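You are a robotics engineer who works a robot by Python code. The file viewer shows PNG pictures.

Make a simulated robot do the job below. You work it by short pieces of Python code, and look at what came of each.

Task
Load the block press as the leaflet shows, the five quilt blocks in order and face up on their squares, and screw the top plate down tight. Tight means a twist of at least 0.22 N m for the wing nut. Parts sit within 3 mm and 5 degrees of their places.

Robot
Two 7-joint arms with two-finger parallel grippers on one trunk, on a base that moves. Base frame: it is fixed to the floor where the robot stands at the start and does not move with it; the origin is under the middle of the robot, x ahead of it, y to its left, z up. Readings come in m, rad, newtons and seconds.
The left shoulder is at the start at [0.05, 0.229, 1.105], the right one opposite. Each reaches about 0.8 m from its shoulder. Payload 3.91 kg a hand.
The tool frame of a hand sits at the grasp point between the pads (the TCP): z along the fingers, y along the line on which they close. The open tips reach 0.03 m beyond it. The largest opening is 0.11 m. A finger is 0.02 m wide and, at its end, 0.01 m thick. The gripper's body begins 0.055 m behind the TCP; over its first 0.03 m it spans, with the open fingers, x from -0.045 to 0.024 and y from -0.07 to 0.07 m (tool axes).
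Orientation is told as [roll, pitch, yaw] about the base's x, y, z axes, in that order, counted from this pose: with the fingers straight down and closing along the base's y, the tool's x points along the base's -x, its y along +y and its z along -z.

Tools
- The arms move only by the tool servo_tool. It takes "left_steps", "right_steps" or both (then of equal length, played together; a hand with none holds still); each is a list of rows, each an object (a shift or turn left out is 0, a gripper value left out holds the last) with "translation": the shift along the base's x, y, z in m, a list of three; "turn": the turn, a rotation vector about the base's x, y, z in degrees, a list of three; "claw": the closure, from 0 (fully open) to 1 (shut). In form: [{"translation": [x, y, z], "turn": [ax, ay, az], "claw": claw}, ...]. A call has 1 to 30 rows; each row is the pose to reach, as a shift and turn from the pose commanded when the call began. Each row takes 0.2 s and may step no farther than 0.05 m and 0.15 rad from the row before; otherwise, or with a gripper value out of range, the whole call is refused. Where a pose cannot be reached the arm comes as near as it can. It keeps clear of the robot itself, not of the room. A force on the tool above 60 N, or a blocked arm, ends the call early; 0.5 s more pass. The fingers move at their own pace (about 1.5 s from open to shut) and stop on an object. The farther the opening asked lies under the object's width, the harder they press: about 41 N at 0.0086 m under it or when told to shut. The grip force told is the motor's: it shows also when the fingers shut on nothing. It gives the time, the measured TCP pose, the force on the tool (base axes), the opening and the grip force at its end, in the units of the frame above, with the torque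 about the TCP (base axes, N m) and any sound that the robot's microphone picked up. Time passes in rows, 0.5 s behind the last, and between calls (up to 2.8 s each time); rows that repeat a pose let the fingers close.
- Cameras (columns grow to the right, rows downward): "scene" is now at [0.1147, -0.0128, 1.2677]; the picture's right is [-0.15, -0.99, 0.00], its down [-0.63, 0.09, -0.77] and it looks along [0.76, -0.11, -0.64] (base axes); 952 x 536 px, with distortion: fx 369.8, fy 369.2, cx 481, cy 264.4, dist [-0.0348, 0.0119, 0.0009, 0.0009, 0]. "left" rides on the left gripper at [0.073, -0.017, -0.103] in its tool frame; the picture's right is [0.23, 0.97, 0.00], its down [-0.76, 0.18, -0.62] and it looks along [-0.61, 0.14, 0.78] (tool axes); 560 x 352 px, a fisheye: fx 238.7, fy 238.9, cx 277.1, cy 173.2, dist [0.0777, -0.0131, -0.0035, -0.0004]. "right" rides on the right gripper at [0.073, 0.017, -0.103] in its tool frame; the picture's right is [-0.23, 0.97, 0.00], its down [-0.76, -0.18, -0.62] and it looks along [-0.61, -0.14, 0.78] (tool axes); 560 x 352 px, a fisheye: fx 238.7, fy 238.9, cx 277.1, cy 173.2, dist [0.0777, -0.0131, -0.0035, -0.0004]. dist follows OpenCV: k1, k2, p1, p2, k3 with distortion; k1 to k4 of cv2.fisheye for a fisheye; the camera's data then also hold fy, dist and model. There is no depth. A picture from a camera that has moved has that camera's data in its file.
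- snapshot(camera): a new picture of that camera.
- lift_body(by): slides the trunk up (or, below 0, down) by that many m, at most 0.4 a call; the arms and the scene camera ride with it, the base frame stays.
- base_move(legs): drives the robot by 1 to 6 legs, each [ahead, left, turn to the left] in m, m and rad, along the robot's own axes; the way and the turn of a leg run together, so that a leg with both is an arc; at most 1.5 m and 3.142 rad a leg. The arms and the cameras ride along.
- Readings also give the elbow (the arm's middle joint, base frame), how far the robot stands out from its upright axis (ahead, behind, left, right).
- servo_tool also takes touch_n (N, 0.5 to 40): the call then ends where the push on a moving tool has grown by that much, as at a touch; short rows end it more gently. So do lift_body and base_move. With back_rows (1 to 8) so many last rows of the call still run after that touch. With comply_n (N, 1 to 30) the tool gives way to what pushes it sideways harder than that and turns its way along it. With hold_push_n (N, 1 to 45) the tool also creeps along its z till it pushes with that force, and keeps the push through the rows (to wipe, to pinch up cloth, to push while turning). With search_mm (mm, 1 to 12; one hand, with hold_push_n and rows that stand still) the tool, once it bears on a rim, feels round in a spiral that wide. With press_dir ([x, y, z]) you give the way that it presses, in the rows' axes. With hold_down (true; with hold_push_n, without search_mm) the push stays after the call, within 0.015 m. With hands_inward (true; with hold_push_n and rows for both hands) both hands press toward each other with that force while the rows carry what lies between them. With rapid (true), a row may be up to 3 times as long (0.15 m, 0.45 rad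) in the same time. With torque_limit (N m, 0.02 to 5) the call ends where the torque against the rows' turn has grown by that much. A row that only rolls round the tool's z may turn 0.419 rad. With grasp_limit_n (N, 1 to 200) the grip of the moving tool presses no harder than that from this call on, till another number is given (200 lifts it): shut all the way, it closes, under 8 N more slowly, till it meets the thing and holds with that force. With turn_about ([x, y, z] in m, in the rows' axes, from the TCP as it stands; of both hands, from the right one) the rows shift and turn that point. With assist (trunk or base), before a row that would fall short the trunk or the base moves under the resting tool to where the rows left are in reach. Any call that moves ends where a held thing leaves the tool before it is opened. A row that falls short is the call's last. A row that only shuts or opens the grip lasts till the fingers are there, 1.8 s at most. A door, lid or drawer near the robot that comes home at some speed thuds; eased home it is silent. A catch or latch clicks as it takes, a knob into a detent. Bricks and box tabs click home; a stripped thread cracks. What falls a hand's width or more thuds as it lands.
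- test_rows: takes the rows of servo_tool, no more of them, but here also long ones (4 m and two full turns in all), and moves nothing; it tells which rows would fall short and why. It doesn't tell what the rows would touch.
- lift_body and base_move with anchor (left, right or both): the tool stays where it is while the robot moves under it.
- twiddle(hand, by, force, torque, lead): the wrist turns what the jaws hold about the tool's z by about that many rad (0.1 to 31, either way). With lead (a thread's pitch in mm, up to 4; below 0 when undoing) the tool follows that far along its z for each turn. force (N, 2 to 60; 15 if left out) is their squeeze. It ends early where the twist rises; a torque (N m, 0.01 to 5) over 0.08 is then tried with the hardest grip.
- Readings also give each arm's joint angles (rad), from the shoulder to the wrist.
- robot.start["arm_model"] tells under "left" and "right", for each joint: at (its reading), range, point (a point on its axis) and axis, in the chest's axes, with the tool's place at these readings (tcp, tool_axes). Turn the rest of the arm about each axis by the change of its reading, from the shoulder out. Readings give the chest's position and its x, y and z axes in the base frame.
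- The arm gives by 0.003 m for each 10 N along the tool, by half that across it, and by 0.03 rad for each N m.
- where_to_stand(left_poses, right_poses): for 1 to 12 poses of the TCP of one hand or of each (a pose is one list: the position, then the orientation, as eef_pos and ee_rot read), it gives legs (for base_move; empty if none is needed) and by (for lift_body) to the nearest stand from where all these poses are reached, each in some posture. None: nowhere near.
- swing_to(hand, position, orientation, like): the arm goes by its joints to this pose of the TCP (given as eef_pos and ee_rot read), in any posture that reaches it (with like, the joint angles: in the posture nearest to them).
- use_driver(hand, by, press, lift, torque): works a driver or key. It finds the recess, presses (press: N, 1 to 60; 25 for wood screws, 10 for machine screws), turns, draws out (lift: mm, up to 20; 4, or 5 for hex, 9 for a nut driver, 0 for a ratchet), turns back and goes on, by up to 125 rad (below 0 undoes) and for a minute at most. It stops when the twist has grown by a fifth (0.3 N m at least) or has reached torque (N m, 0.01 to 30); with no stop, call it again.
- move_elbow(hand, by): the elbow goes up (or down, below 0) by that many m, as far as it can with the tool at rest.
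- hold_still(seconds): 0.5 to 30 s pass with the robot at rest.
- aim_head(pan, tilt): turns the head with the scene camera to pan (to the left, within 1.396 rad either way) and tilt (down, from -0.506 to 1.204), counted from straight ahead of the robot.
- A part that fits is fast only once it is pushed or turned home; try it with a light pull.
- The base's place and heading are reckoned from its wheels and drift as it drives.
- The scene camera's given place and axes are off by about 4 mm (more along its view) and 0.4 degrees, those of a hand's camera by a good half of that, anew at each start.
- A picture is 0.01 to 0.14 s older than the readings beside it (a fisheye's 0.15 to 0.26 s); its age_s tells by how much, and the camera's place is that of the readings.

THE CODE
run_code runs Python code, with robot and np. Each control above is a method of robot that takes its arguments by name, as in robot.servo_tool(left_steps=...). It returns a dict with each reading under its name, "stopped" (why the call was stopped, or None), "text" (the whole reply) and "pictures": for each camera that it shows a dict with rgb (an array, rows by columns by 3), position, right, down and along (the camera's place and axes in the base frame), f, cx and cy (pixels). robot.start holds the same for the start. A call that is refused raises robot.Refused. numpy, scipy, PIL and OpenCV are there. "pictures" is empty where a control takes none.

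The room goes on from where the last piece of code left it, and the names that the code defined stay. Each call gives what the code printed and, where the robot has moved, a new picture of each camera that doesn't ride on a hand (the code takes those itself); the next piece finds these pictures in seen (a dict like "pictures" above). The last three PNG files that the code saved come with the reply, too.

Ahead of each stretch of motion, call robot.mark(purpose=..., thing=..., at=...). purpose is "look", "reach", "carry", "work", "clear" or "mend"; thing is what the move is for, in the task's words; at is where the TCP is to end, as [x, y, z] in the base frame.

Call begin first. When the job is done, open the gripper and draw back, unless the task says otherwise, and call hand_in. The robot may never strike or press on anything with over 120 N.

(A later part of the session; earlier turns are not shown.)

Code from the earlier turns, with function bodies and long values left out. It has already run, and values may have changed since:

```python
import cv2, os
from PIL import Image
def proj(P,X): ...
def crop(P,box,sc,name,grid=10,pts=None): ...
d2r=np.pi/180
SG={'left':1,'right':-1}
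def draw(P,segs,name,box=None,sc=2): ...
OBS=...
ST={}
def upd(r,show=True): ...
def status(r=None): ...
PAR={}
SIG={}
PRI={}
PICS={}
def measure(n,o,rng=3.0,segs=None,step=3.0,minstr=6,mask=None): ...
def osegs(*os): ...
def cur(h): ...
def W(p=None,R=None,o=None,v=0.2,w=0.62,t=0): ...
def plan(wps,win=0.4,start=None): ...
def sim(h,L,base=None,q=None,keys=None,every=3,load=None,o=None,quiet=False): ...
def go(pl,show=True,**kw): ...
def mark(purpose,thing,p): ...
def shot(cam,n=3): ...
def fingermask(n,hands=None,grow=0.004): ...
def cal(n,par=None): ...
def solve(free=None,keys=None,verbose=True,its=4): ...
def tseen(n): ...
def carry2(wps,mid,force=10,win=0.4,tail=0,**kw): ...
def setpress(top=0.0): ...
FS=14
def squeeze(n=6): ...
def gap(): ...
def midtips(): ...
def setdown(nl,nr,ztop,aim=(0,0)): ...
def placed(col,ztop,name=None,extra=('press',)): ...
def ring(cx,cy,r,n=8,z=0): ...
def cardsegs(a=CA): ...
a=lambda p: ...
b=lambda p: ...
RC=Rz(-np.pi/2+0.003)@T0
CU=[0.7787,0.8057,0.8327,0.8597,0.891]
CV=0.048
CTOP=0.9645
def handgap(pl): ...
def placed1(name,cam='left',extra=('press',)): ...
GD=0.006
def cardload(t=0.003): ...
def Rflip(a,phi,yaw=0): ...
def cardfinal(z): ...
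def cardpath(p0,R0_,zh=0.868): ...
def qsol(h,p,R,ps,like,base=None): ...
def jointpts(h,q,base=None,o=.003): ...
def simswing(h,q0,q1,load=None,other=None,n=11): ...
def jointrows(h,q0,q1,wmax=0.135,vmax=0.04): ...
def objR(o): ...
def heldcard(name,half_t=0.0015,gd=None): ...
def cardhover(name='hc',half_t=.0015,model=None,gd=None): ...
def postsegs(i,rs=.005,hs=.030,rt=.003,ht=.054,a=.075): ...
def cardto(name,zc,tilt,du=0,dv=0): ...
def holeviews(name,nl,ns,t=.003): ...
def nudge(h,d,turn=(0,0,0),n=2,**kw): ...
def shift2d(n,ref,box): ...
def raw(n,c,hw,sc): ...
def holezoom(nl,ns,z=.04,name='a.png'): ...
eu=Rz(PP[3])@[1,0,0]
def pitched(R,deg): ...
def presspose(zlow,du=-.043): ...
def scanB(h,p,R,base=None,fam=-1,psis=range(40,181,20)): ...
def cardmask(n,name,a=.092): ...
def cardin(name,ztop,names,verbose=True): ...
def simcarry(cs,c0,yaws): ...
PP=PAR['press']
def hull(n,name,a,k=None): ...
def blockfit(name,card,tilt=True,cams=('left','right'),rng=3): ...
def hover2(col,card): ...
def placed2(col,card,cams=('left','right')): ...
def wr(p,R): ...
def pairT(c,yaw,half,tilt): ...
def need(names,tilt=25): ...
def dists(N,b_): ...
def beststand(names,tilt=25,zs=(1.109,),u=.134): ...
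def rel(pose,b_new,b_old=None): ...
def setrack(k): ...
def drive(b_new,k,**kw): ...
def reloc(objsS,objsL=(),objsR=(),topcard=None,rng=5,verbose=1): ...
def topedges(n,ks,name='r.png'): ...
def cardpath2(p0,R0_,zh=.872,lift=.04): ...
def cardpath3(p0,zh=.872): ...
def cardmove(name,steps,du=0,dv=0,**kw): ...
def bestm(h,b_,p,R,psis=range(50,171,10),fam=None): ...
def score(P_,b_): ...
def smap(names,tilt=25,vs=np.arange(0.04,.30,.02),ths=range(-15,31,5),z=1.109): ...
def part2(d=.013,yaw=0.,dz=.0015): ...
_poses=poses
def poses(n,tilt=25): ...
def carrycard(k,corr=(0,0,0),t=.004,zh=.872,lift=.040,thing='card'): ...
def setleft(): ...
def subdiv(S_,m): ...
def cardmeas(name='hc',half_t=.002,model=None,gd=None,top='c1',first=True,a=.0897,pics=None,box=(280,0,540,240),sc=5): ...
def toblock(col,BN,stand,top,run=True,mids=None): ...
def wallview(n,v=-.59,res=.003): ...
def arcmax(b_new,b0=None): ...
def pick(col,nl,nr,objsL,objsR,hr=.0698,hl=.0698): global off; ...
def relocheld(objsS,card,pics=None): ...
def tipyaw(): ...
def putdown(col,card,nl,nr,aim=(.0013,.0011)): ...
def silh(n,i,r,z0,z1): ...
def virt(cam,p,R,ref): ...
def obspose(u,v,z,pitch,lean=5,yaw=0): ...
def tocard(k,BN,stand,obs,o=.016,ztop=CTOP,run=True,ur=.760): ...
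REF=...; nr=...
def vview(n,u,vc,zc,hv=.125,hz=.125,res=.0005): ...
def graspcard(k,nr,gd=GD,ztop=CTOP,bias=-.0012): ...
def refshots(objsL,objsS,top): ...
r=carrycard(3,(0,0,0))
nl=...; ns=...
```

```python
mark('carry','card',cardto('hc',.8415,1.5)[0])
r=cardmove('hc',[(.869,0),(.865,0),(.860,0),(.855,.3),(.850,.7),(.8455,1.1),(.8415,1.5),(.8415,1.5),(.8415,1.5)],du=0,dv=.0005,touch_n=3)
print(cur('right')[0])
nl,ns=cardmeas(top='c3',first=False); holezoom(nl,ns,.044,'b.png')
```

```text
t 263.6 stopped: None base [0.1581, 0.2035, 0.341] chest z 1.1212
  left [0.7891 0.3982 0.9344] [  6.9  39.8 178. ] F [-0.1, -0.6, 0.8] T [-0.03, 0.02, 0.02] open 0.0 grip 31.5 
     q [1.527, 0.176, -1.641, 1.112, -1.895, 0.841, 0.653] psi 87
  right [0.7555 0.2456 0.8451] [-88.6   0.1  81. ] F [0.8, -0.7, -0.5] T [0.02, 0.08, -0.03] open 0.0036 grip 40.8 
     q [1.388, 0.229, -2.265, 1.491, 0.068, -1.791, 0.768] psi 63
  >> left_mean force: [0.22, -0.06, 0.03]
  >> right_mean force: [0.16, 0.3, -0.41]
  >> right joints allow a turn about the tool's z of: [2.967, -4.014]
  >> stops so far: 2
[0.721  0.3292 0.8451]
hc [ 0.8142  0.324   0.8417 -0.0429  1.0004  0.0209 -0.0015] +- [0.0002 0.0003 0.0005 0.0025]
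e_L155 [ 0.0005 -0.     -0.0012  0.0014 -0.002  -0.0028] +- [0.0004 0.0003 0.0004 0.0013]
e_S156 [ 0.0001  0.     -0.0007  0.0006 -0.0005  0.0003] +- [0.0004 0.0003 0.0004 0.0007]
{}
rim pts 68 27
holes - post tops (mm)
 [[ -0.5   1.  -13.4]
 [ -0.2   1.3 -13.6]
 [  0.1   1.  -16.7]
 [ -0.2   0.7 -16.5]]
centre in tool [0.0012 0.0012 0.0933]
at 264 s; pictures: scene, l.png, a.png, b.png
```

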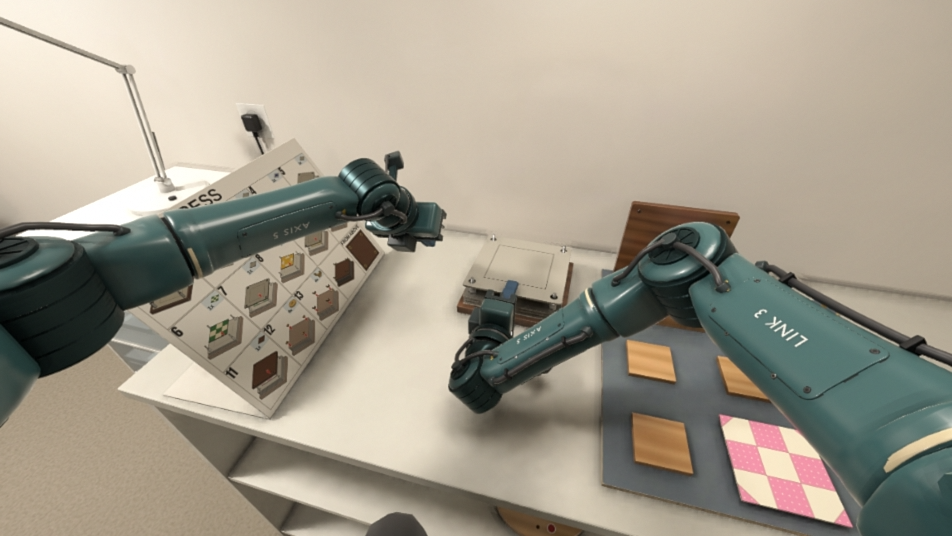

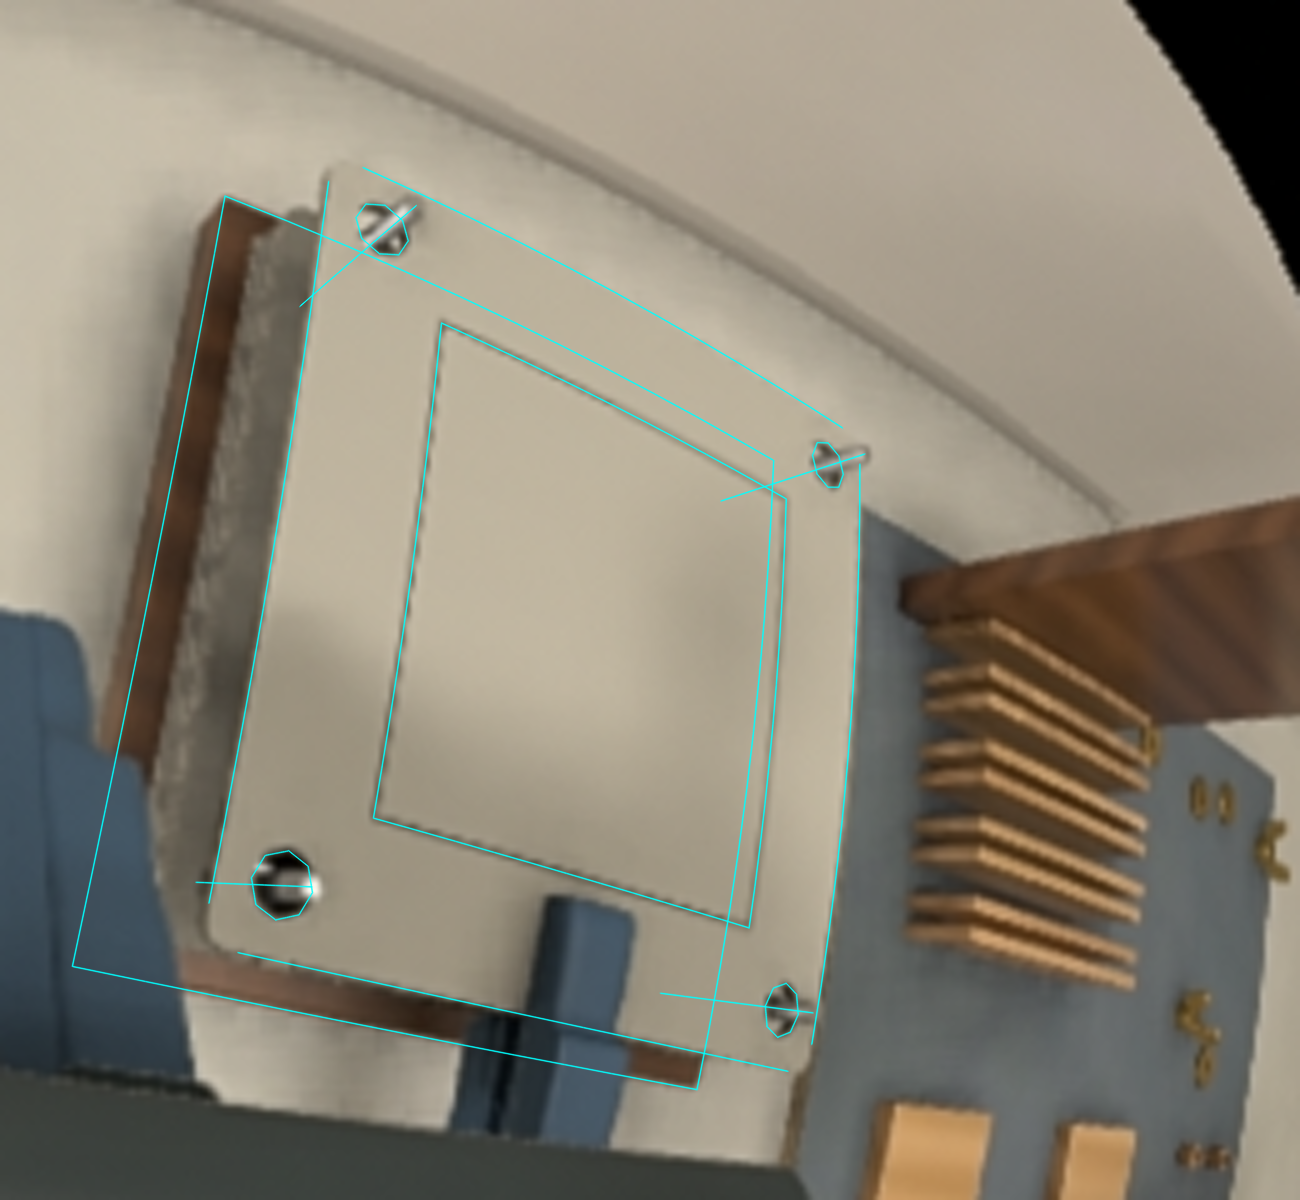

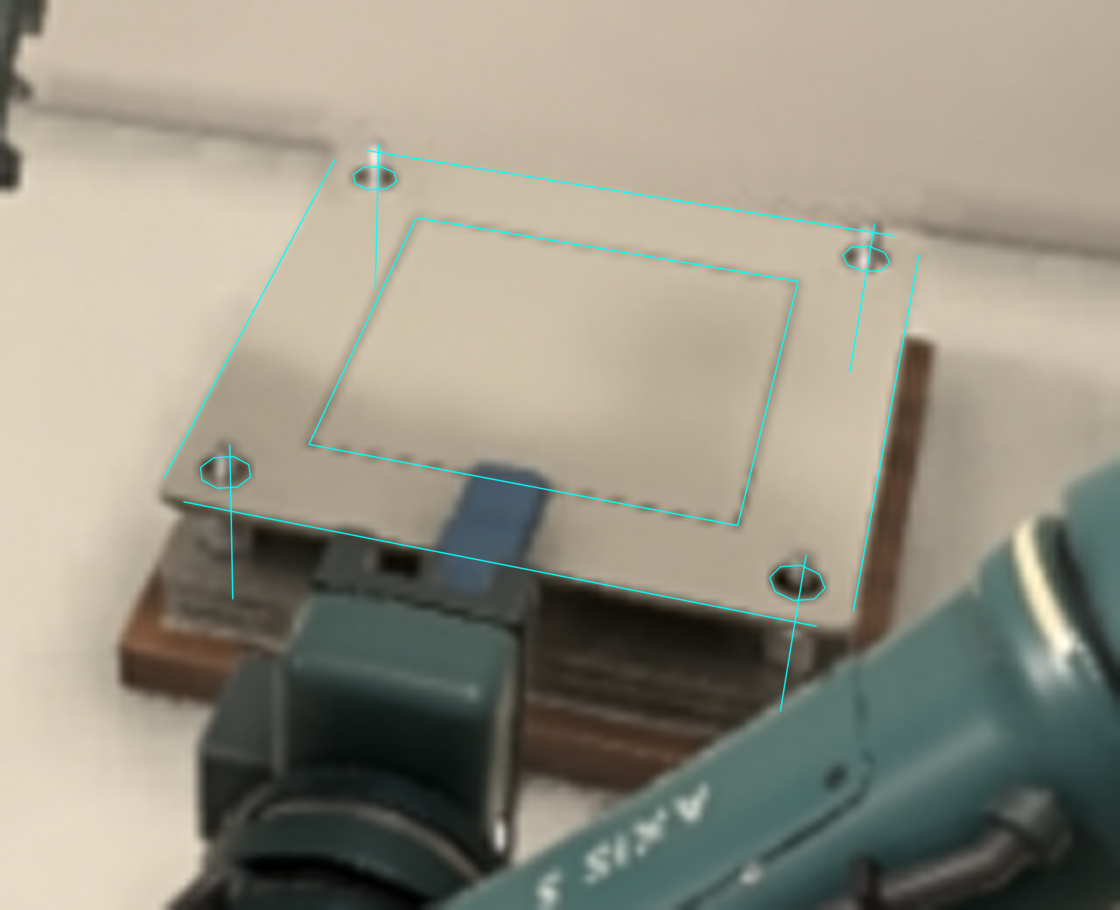

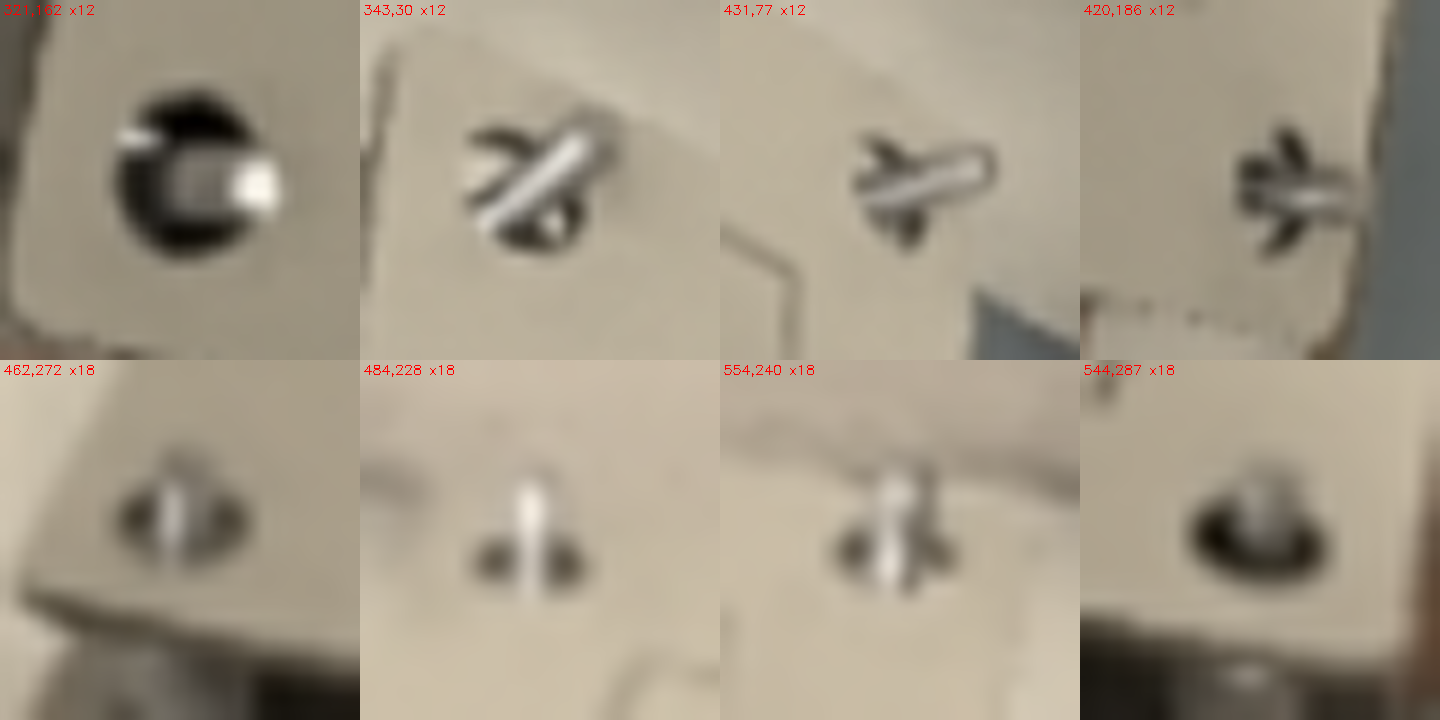

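```python
mark('carry','card',cardto('hc',.8296,3.8)[0])
r=cardmove('hc',[(.840,1.6),(.8385,2.0),(.837,2.4),(.8355,2.7),(.834,3.0),(.8325,3.3),(.831,3.6),(.8296,3.8)],du=-.0001,dv=.0008,touch_n=2.5)
print(cur('right')[0])
nl=shot('left',3); ns=shot('scene',3); holezoom(nl,ns,.03,'b.png')
```

```text
t 265.6 stopped: stopped in row 7 (right hand): the force on the tool changed by as much as was asked; the commanded pose now lies on the row's line, as far along as the tool got base [0.1581, 0.2035, 0.341] chest z 1.1225
  left [0.7892 0.3983 0.9342] [  6.9  39.8 178. ] F [-0.3, 0.8, -0.1] T [-0.01, -0.02, 0.0] open 0.0 grip 31.7 
     q [1.524, 0.176, -1.644, 1.11, -1.899, 0.838, 0.654] psi 87
  right [0.7557 0.2454 0.8391] [-87.    0.   80.8] F [-0.7, 0.2, -0.7] T [-0.01, 0.1, 0.06] open 0.0036 grip 40.5 
     q [1.344, 0.258, -2.197, 1.484, 0.023, -1.77, 0.719] psi 67
  >> right joints allow a turn about the tool's z of: [3.142, -4.014]
  >> stops so far: 2
  >> stopped in row 7 (right hand): the force on the tool changed by as much as was asked; the commanded pose now lies on the row's line, as far along as the tool got
[0.7213 0.329  0.8391]
at 266 s; pictures: scene, b.png
```

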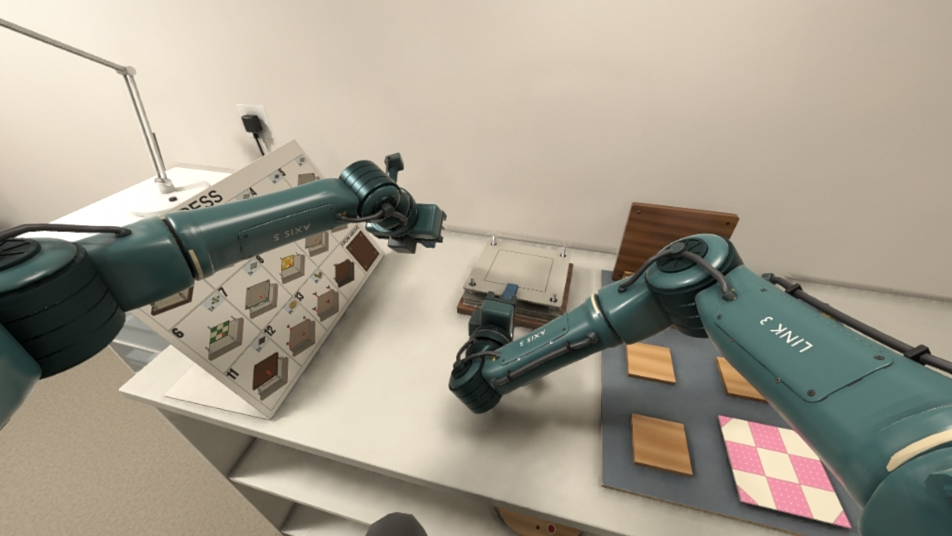

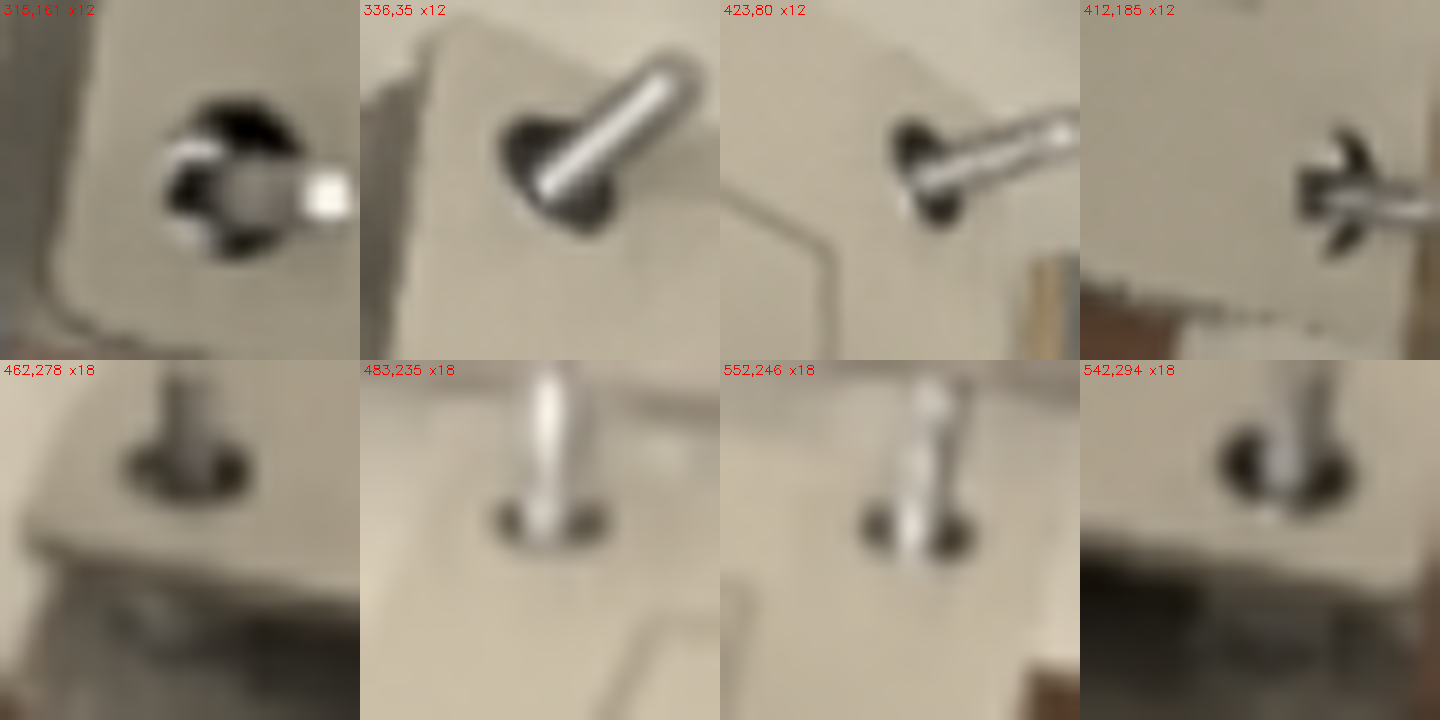

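```python
p,R=cur('right')
L=[(p+[0,0,dz],pitched(R,dt),None) for dz,dt in ((-.0008,.2),(-.0016,.45),(-.0023,.7))]
r=go({'right':L},touch_n=4); print(cur('right')[0])
if ST['right_wrist_torque'][1]>-.1:
    p,R=cur('right')
    mark('clear','card',p-eu*.042+[0,0,.002])
    L=[(p,R,o) for o in (.008,.013)]+plan({'right':[W(p-eu*.042+[0,0,.002],R,v=.07),W(t=.2)]})['right']
    go({'right':L})
    nl=shot('left',3); ns=shot('scene',3)
    for n in (nl,ns):
        e=PAR['e_'+REF[PICS[n]['cam']]]; PAR['e_'+n][:]=e; PRI['e_'+n][:]=e; SIG['e_'+n][:]=[.0005]*3+[.001]*3
    cardin('c4',.8245,[nl,ns]); draw(cal(nl),osegs('c4','rim'),'l.png',(280,0,540,240),4); holezoom(nl,ns,.028,'b.png')
```

```text
t 266.5 stopped: None base [0.1581, 0.2035, 0.341] chest z 1.1225
  left [0.7892 0.3984 0.9341] [  6.9  39.8 178. ] F [-0.1, 0.1, 0.0] T [0.0, -0.02, -0.02] open 0.0 grip 31.7 
     q [1.524, 0.176, -1.644, 1.11, -1.899, 0.838, 0.654] psi 87
  right [0.7547 0.2457 0.8376] [-86.2  -0.2  80.9] F [-0.9, -0.7, -1.1] T [0.01, 0.07, 0.03] open 0.0036 grip 40.4 
     q [1.34, 0.262, -2.192, 1.485, 0.028, -1.759, 0.721] psi 68
  >> right joints allow a turn about the tool's z of: [3.142, -4.014]
  >> stops so far: 2
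[0.7202 0.3292 0.8376]
t 268.7 stopped: None base [0.1581, 0.2035, 0.341] chest z 1.1225
  left [0.7891 0.3983 0.9342] [  6.9  39.8 178. ] F [-0.3, -0.5, -1.3] T [-0.01, 0.04, -0.01] open 0.0 grip 31.6 
     q [1.524, 0.176, -1.642, 1.11, -1.899, 0.838, 0.654] psi 87
  right [0.7129 0.2519 0.8392] [-85.7  -0.1  80.8] F [-0.1, -0.3, -1.0] T [0.03, 0.02, 0.0] open 0.0131 grip 0.1 
     q [1.319, 0.248, -2.175, 1.597, 0.024, -1.89, 0.712] psi 71
  >> right joints allow a turn about the tool's z of: [3.142, -4.014]
  >> stops so far: 2
c4 [ 0.8135  0.3237  0.8243 -0.0405  1.0001 -0.0028 -0.0007] +- [0.0002 0.0002 0.0004 0.0022]
e_L159 [ 0.0004 -0.0002 -0.0011  0.0013 -0.0017 -0.003 ] +- [0.0003 0.0003 0.0004 0.0009]
e_S160 [-0.     -0.0001 -0.0007  0.0005 -0.0001 -0.0001] +- [0.0005 0.0004 0.0005 0.0008]
{}
c4 top z 0.8243 tilt deg [-0.16 -0.04]
at 269 s; pictures: scene, l.png, b.png
```

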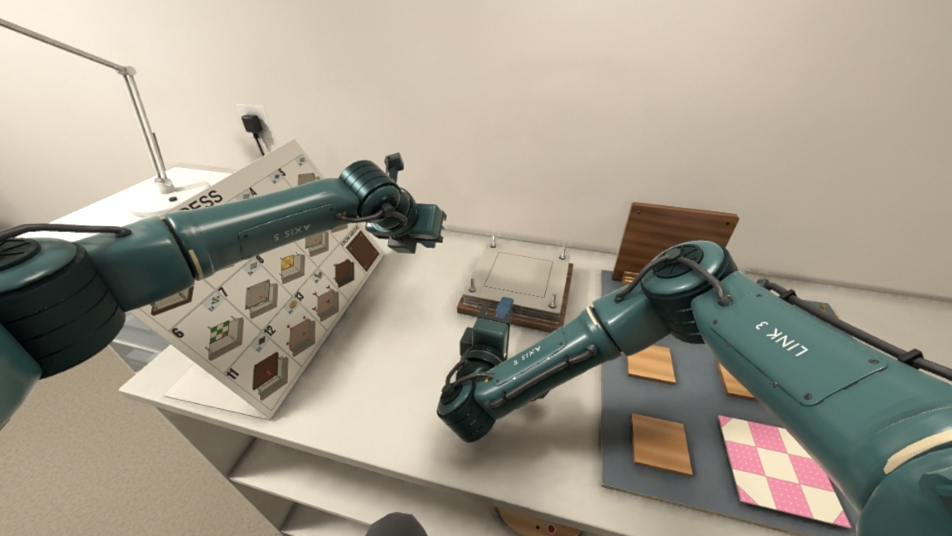

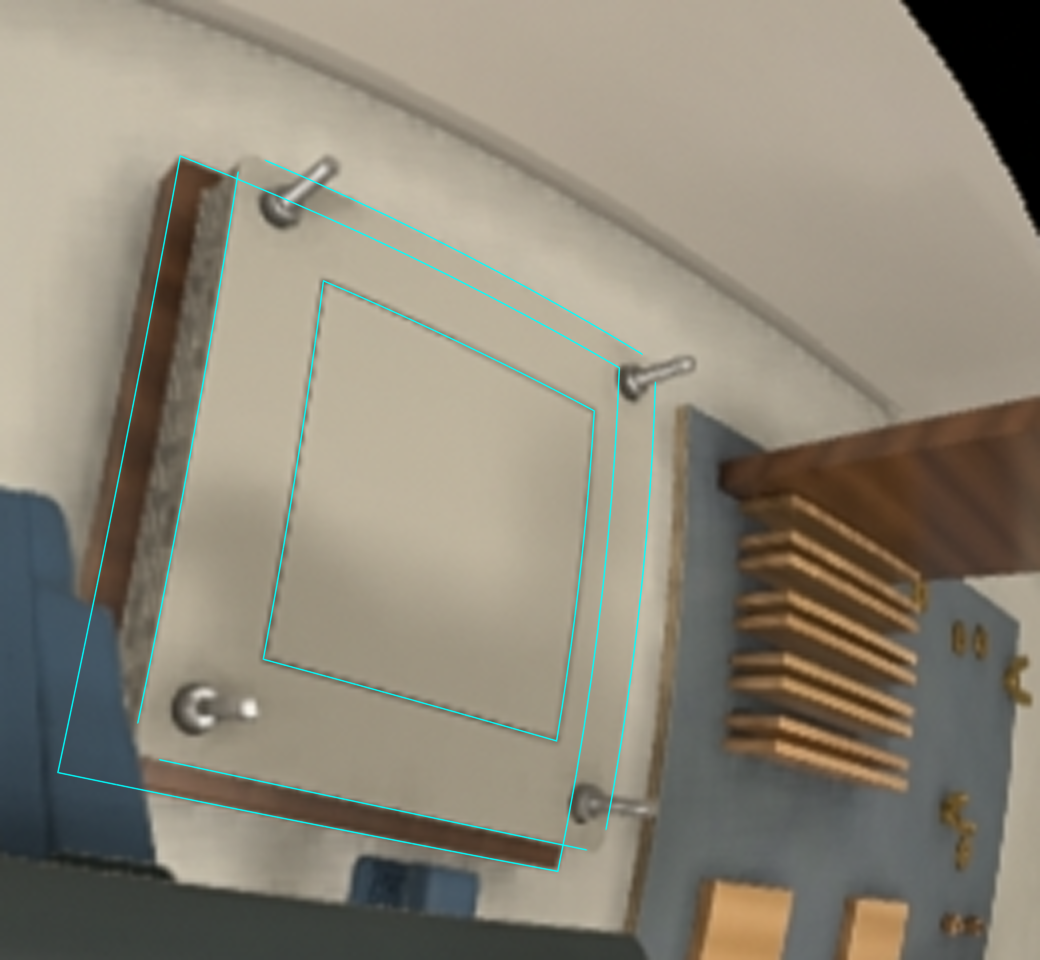

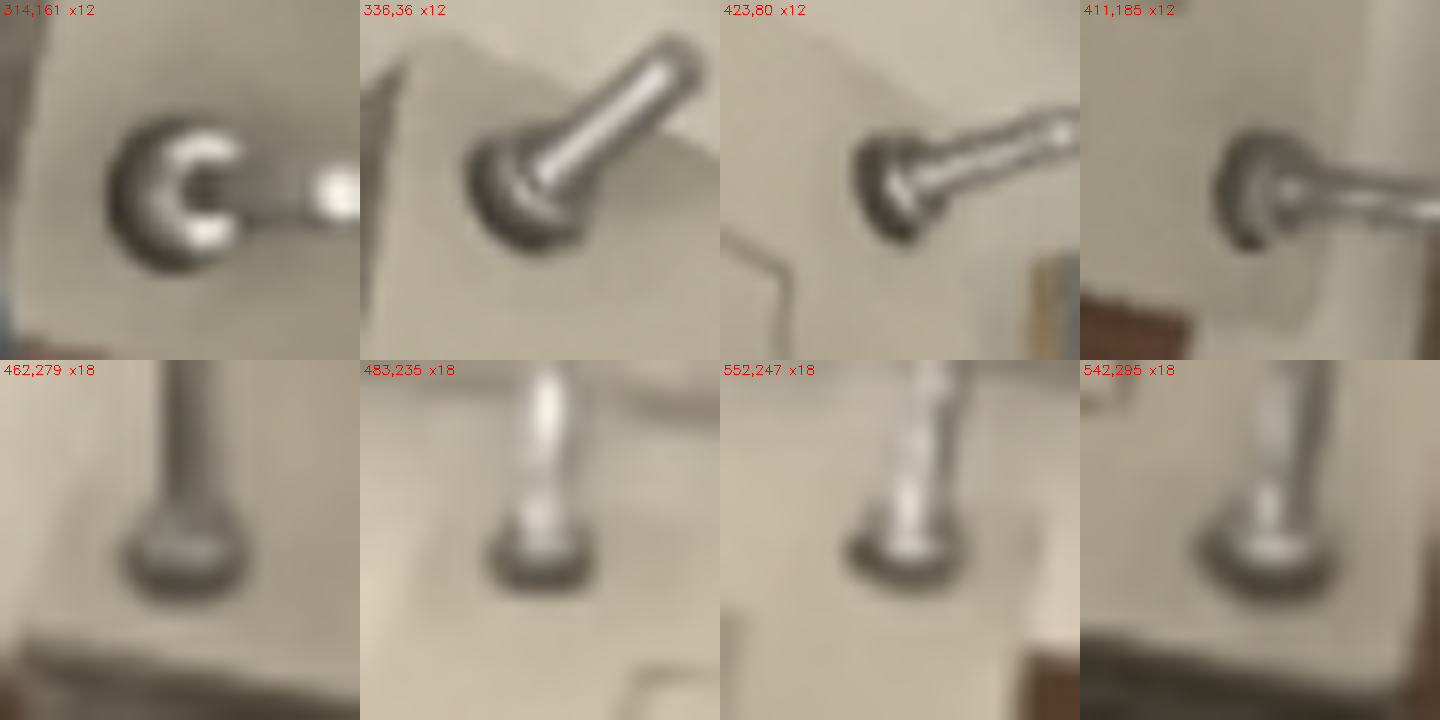

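```python
for k in ('lhand','lfing'): OBS.pop(k,None)
setpress(.028)
def poses(n,tilt=25):
    if n=='press': return [(h,*pairT(np.r_[PP[:2]+[.002,0],z],PP[3],.069,tilt)[h]) for h in SG for z in (.831,.872)]
    return _poses(n,tilt)
smap(['pink','press'],vs=np.arange(.14,.23,.01),ths=range(0,11,1))
```

```text
['pink', 'press'] 25 1.109
     v  0.14  0.15  0.16  0.17  0.18  0.19  0.20  0.21  0.22
th   0     .     .     .     .     .     .  0.01  0.05  0.06
th   1     .     .     .     .     .  0.00  0.05  0.08  0.05
th   2     .     .     .     .     .  0.04  0.09  0.06  0.03
th   3     .     .     .     .  0.04  0.08  0.08  0.04  0.01
th   4     .     .     .  0.03  0.08  0.09  0.06  0.03     .
th   5     .     .  0.02  0.07  0.11  0.08  0.04  0.01     .
th   6     .  0.01  0.06  0.11  0.09  0.06  0.02     .     .
th   7     .  0.04  0.10  0.11  0.07  0.04  0.00     .     .
th   8  0.03  0.08  0.12  0.09  0.05  0.02     .     .     .
th   9  0.07  0.10  0.10  0.07  0.04  0.00     .     .     .
th  10  0.08  0.09  0.08  0.05  0.02     .     .     .     .
at 269 s; pictures: none, as the robot has not moved
```

```python
BN=(.133,.172,6.5*d2r,1.115); print(arcmax(BN))
g=toblock('pink',BN,10,'c4') if arcmax(BN)<.1372 else None
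if g:
    ns,nl,nr=reloc(['riser'],['pink','riser'],['pink','riser'],'c4')
    for h,m in (('left',nl),('right',nr)): print(h,'seen',tseen(m)[0],'read',cur(h)[0],g[h][0])
```

```text
0.1356164454910675
[0.6077 0.07   0.8486] [0.5588 0.2073 0.8486]
right 18 rows; margin 0.03 dmax 0.445 {'leaf': (0.246, 0), 'rack': (0.237, 7), 'wall': (0.282, 0), 'rwall': (0.295, 17), 'table': (0.007, 0), 'press': (0.011, 0), 'post0': (0.051, 2), 'post1': (0.069, 0), 'post2': (0.189, 0), 'post3': (0.187, 0), 'rails': (0.13, 11)}
left 18 rows; margin 0.10 dmax 0.539 {'leaf': (0.126, 3), 'rack': (0.299, 11), 'wall': (0.228, 0), 'rwall': (0.733, 17), 'table': (0.032, 17), 'press': (0.073, 6), 'post0': (0.113, 11), 'post1': (0.057, 6), 'post2': (0.16, 0), 'post3': (0.235, 8), 'rails': (0.205, 17)}
[0.126, 0.128, 0.133, 0.143, 0.15, 0.146, 0.136, 0.124, 0.112, 0.101, 0.092, 0.084, 0.079, 0.076, 0.068, 0.054, 0.045, 0.042]
psi 80.0 {'rwall': 0.17260156168801838}
every row is in reach
psi 78.80350446644245 0.1729177309375976
leg [-0.0127 -0.0455 -0.3423]
t 274.4 stopped: None base [0.1553, 0.1599, -0.009] chest z 1.1242
  left [ 0.5274 -0.0438  0.8486] [  5.3  25.  175.2] F [0.2, 0.4, -0.4] T [0.03, 0.05, -0.01] open 0.0 grip 31.5 
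     q [1.428, -0.316, -1.785, 1.435, -2.138, 1.365, 1.766] psi 88
  right [ 0.5127 -0.1886  0.8477] [  5.3 -24.9  -9.3] F [0.9, 0.0, 0.1] T [0.02, -0.03, -0.01] open 0.0 grip 30.0 
     q [1.216, 1.581, -1.644, 2.327, 0.909, -0.953, 1.093] psi 79
  >> stops so far: 2
base T [0.1354 0.176  0.1085 1.1242]
st10 [-0.0013 -0.0001  0.0048] +- [0.0008 0.001  0.0018]
e_S161 [ 0.0005  0.      0.0005 -0.0001 -0.0022  0.0002] +- [0.0007 0.0007 0.0007 0.0015]
e_L162 [-0.0006  0.0005  0.0016 -0.0007  0.0002  0.0003] +- [0.0007 0.0007 0.0004 0.0018]
e_R163 [-0.0005 -0.0005  0.0007  0.0006 -0.0011  0.    ] +- [0.0007 0.0007 0.0003 0.0013]
{'S161/riser': (4, 0.94), 'R163/pink': (148, 0.4)}
base T [0.1354 0.1771 0.1137 1.1242]
left seen [0.5286 0.0189 0.8496] read [0.5284 0.0187 0.8486] [0.5279 0.0145 0.8486]
right seen [ 0.5297 -0.1259  0.8478] read [ 0.5312 -0.1268  0.8477] [ 0.528  -0.1313  0.8486]
at 274 s; pictures: scene, a.png, l.png, r.png
```

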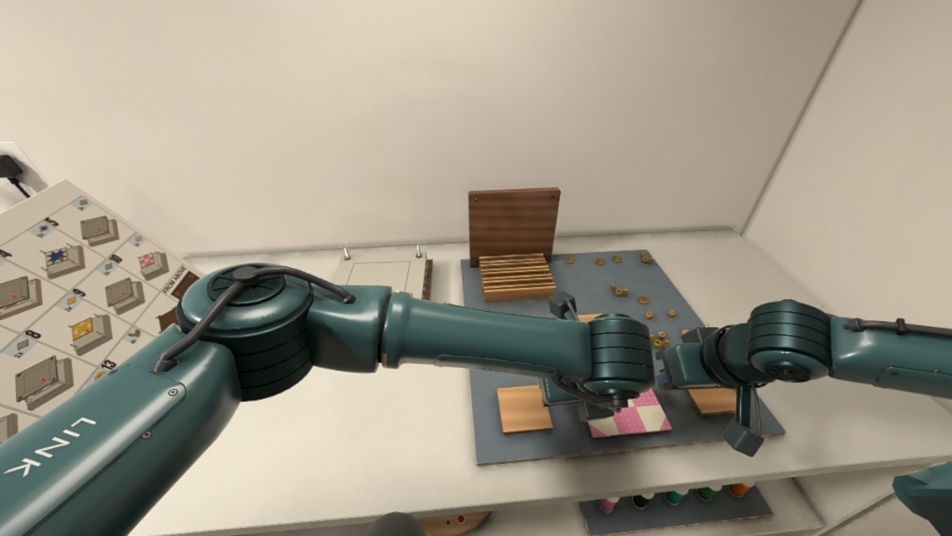

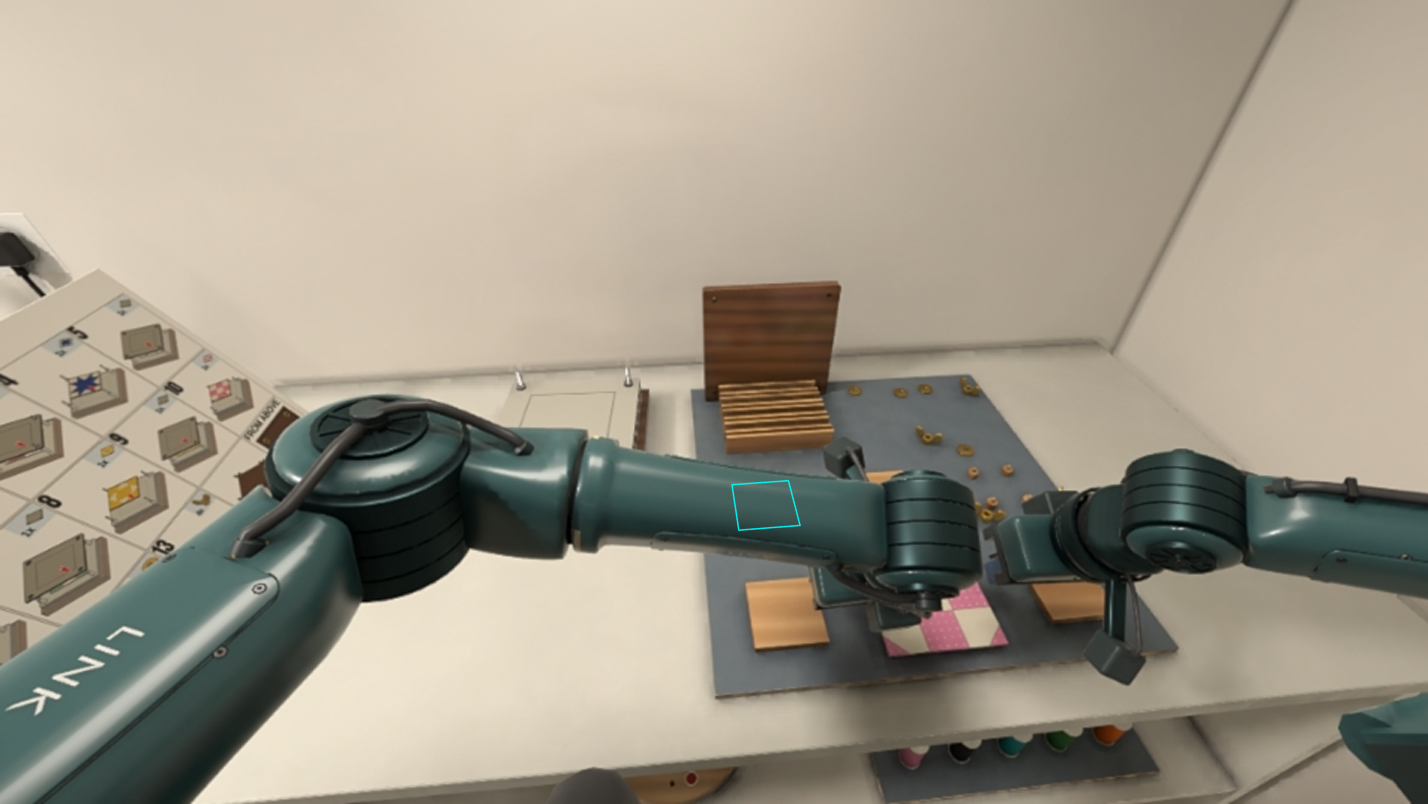

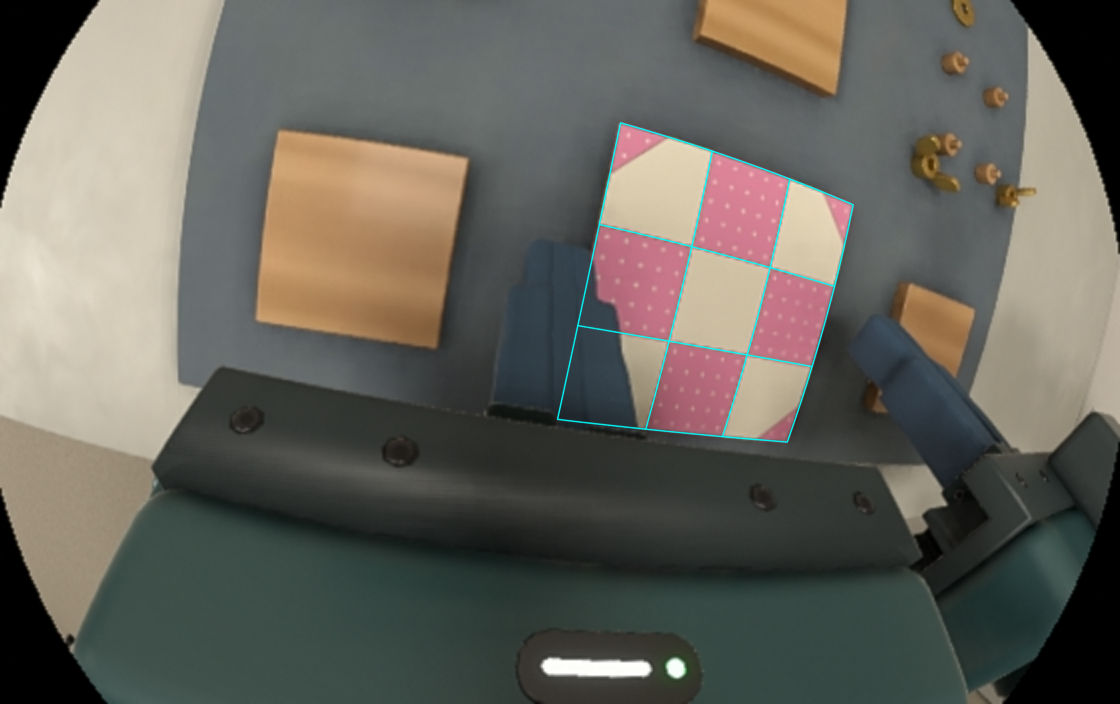

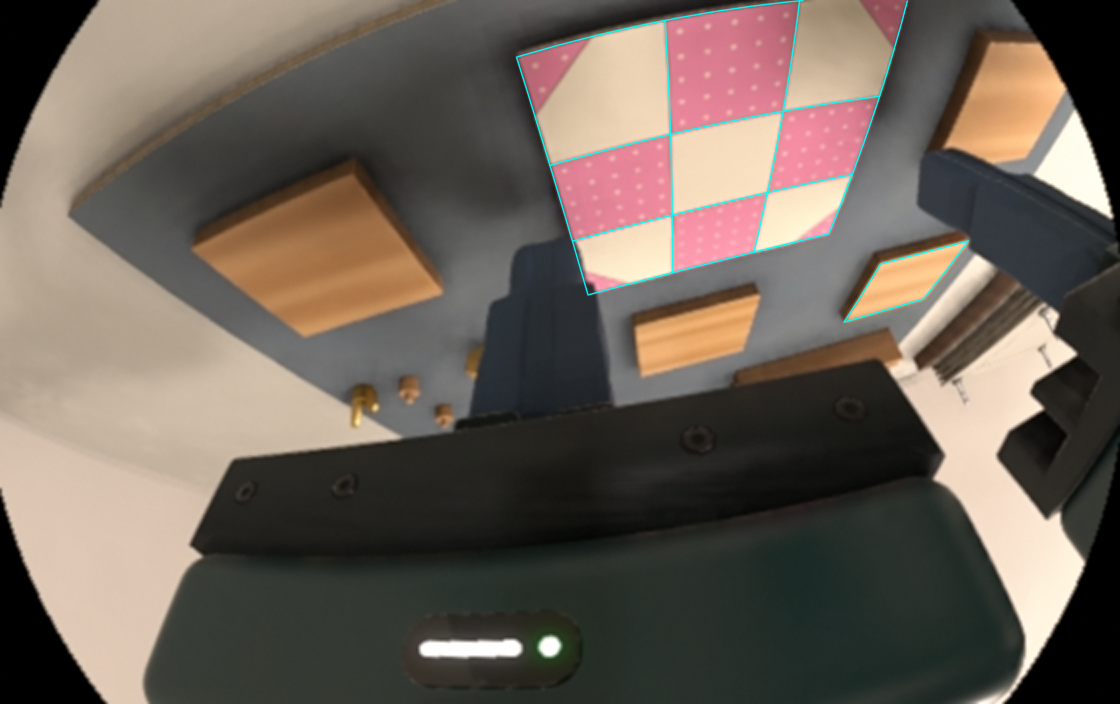

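```python
nl,nr=pick('pink',nl,nr,['pink'],['pink','riser'],hr=.0700,hl=.0703); status()
c0=midtips()+np.array([-.0015,0,.0038]); dy=PP[3]-PAR['pink'][3]
simcarry([c0+[0,0,.018],np.array([.64,.12,.86]),np.array([.71,.21,.88]),np.r_[PP[:2],.879],np.r_[PP[:2]+[.002,0],.833]],c0,[0,dy/2,dy,dy,dy])
```

```text
gripped at [array([-0.0015, -0.0019, -0.0002]), array([ 0.0005,  0.0006, -0.0004])] [[-0.6, 0.1, 0.1], [0.5, 0.4, 0.5]]
None
squeeze [[-0.3, 13.2, 2.1], [-1.1, -13.1, 1.6]] 0.1329
pink [ 0.5406 -0.0584  0.7976 -0.0009  1.0021] +- [0.     0.     0.     0.0004]
e_L164 [-0.0024  0.0035  0.0009  0.0005  0.003   0.0037] +- [0.0003 0.0003 0.0004 0.0018]
e_R165 [-0.0012  0.0007 -0.0001  0.0001 -0.0015  0.0004] +- [0.0003 0.0002 0.0003 0.0013]
{'R134/pink': (68, 0.6), 'L136/pink': (160, 0.46), 'L138/pink': (97, 0.42), 'R163/pink': (148, 0.41), 'L164/pink': (119, 0.48), 'R165/pink': (135, 0.67)}
left seen [0.529  0.0093 0.8205] read [0.5303 0.006  0.8191]
right seen [ 0.5283 -0.1251  0.8205] read [ 0.53   -0.1269  0.8222]
off [-0.0022  0.0022  0.004 ]
t 277.4 stopped: None base [0.1553, 0.1598, -0.009] chest z 1.1242
  left [ 0.5277 -0.0566  0.8191] [  4.4  25.  175.5] F [-0.3, 13.2, 2.1] T [0.28, 0.0, 0.07] open 0.0 grip 31.9 
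     q [1.367, -0.374, -1.836, 1.325, -2.169, 1.332, 1.758] psi 88
  right [ 0.5116 -0.1885  0.8222] [  4.1 -24.9  -9.4] F [-1.1, -13.1, 1.6] T [-0.3, 0.02, -0.15] open 0.0 grip 29.4 
     q [1.155, 1.538, -1.681, 2.292, 0.792, -0.922, 1.171] psi 76
  >> left_mean force: [-0.15, 10.12, 1.78]
  >> right_mean force: [-1.1, -9.92, 0.66]
  >> left joints allow a turn about the tool's z of: [4.712, -1.571]
  >> right joints allow a turn about the tool's z of: [1.745, -4.189]
  >> stops so far: 2
left 30 rows; margin 0.04 dmax 0.577 {'leaf': (0.159, 21), 'rack': (0.206, 21), 'wall': (0.137, 29), 'rwall': (0.543, 0), 'table': (0.008, 0), 'press': (-0.002, 29), 'post0': (0.03, 18), 'post1': (0.044, 29), 'post2': (0.058, 29), 'post3': (0.131, 23), 'rails': (0.137, 12)}
right 30 rows; margin 0.09 dmax 0.597 {'leaf': (0.347, 29), 'rack': (0.115, 28), 'wall': (0.166, 29), 'rwall': (0.181, 0), 'table': (0.011, 0), 'press': (0.001, 29), 'post0': (0.04, 23), 'post1': (0.104, 29), 'post2': (0.138, 28), 'post3': (0.057, 29), 'rails': (0.082, 18)}
at 277 s; pictures: scene, l.png, r.png
```

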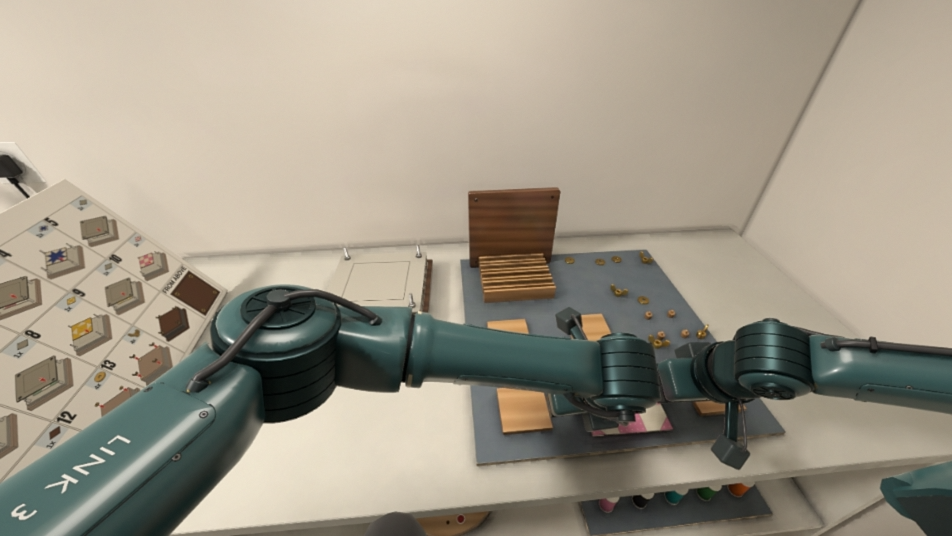

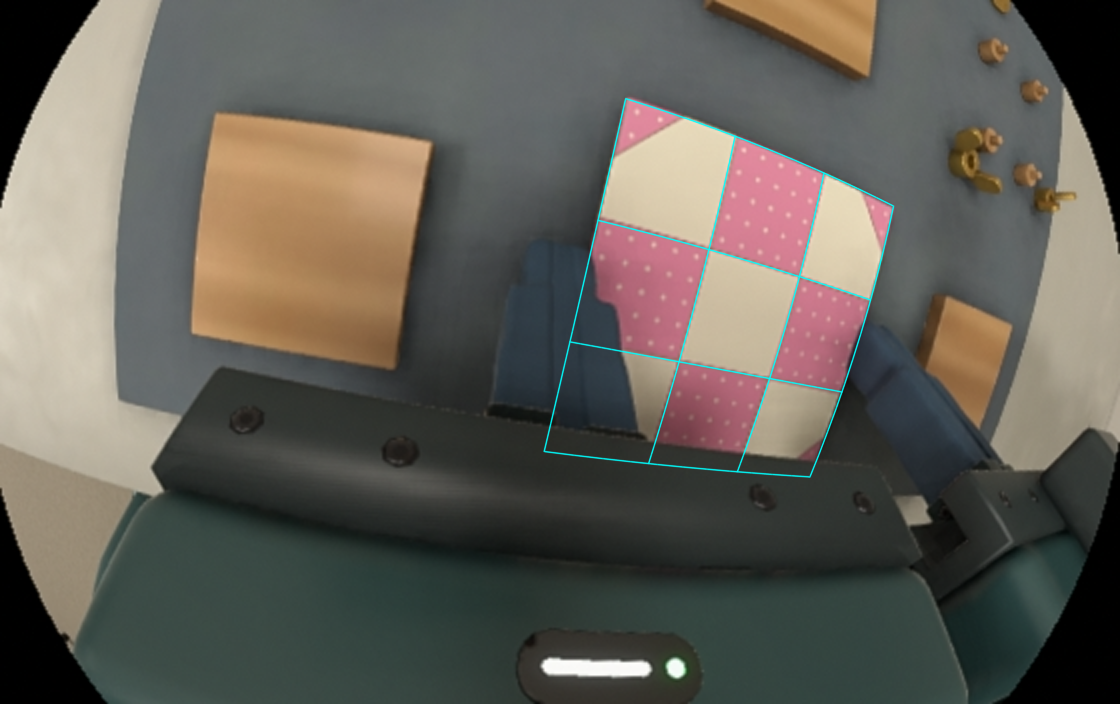

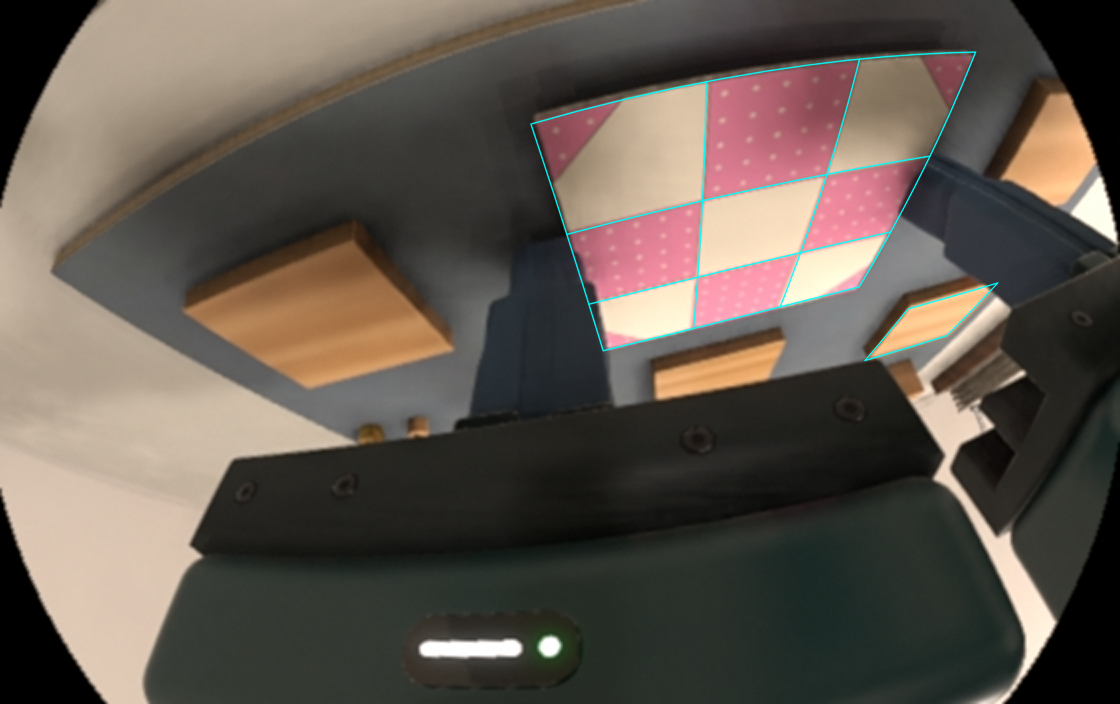

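```python
off=np.array([-.0015,0,.0038]); c0=midtips()+off
tg=np.r_[PP[:2]+[.002,.001],.877]
mark('carry','pink block',cur('right')[0]+tg-c0-[0,0,.03])
r=carry2([(np.array([0,0,.018]),0.,.036),(np.array([.677,.138,.877])-c0,dy/2,.05)],c0,force=FS)
print(gap())
if not r['stopped'] and .131<gap()<.137:
    m=midtips()+off
    r=carry2([(tg-m,dy/2,.05),(tg-m-[0,0,.031],dy/2,.05)],m,force=FS,tail=1); print(gap())
    nl,nr=hover2('pink','c4')
```

```text
t 283.8 stopped: None base [0.1553, 0.1598, -0.009] chest z 1.1242
  left [0.6872 0.1268 0.8996] [  4.8  25.  174.8] F [2.3, 11.8, -0.7] T [0.22, -0.14, 0.1] open 0.0 grip 31.6 
     q [1.538, 0.208, -1.695, 1.513, -1.998, 1.225, 1.302] psi 86
  right [ 0.6701 -0.0078  0.8996] [  4.5 -24.8 -10.5] F [-1.2, -11.8, 0.2] T [-0.26, 0.07, -0.13] open 0.0 grip 30.1 
     q [1.353, 0.75, -1.466, 1.874, 1.009, -1.384, 1.312] psi 96
  >> left joints allow a turn about the tool's z of: [4.363, -2.269]
  >> right joints allow a turn about the tool's z of: [2.967, -4.538]
  >> stops so far: 2
0.1357
t 290.0 stopped: None base [0.1553, 0.1598, -0.009] chest z 1.1242
  left [0.8471 0.2939 0.8687] [  4.2  24.9 173.4] F [2.2, 13.8, -1.1] T [0.3, -0.07, 0.13] open 0.0 grip 31.8 
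     q [1.435, 0.291, -1.595, 0.838, -1.761, 1.016, 0.475] psi 90
  right [0.83   0.1622 0.8703] [  3.9 -24.9 -11.5] F [-1.8, -13.6, 0.3] T [-0.34, 0.05, -0.08] open 0.0 grip 29.8 
     q [1.377, -0.145, -1.412, 0.541, 1.009, -1.175, 0.929] psi 103
  >> left joints allow a turn about the tool's z of: [3.491, -2.618]
  >> right joints allow a turn about the tool's z of: [2.094, -3.84]
  >> stops so far: 2
0.1328
held [ 0.8154  0.3242  0.8479 -0.0234  1.0017  0.0057  0.0057] +- [0.0002 0.0002 0.0003 0.0018]
e_L166 [-0.0008 -0.001   0.0006 -0.0013  0.0034 -0.0005] +- [0.0004 0.0003 0.0003 0.0015]
e_R167 [-0.0003 -0.0016  0.0011 -0.0018  0.0006  0.0028] +- [0.0003 0.0003 0.0004 0.0018]
{'L166/held': (76, 0.44)}
held - press : mm [ 1.1  1.2 50.2] deg 1.02
held - c4 : mm [ 1.9  0.5 23.6] deg 0.98
lowest tips [np.float64(0.8377), np.float64(0.838)]
at 290 s; pictures: scene, l.png, r.png
```

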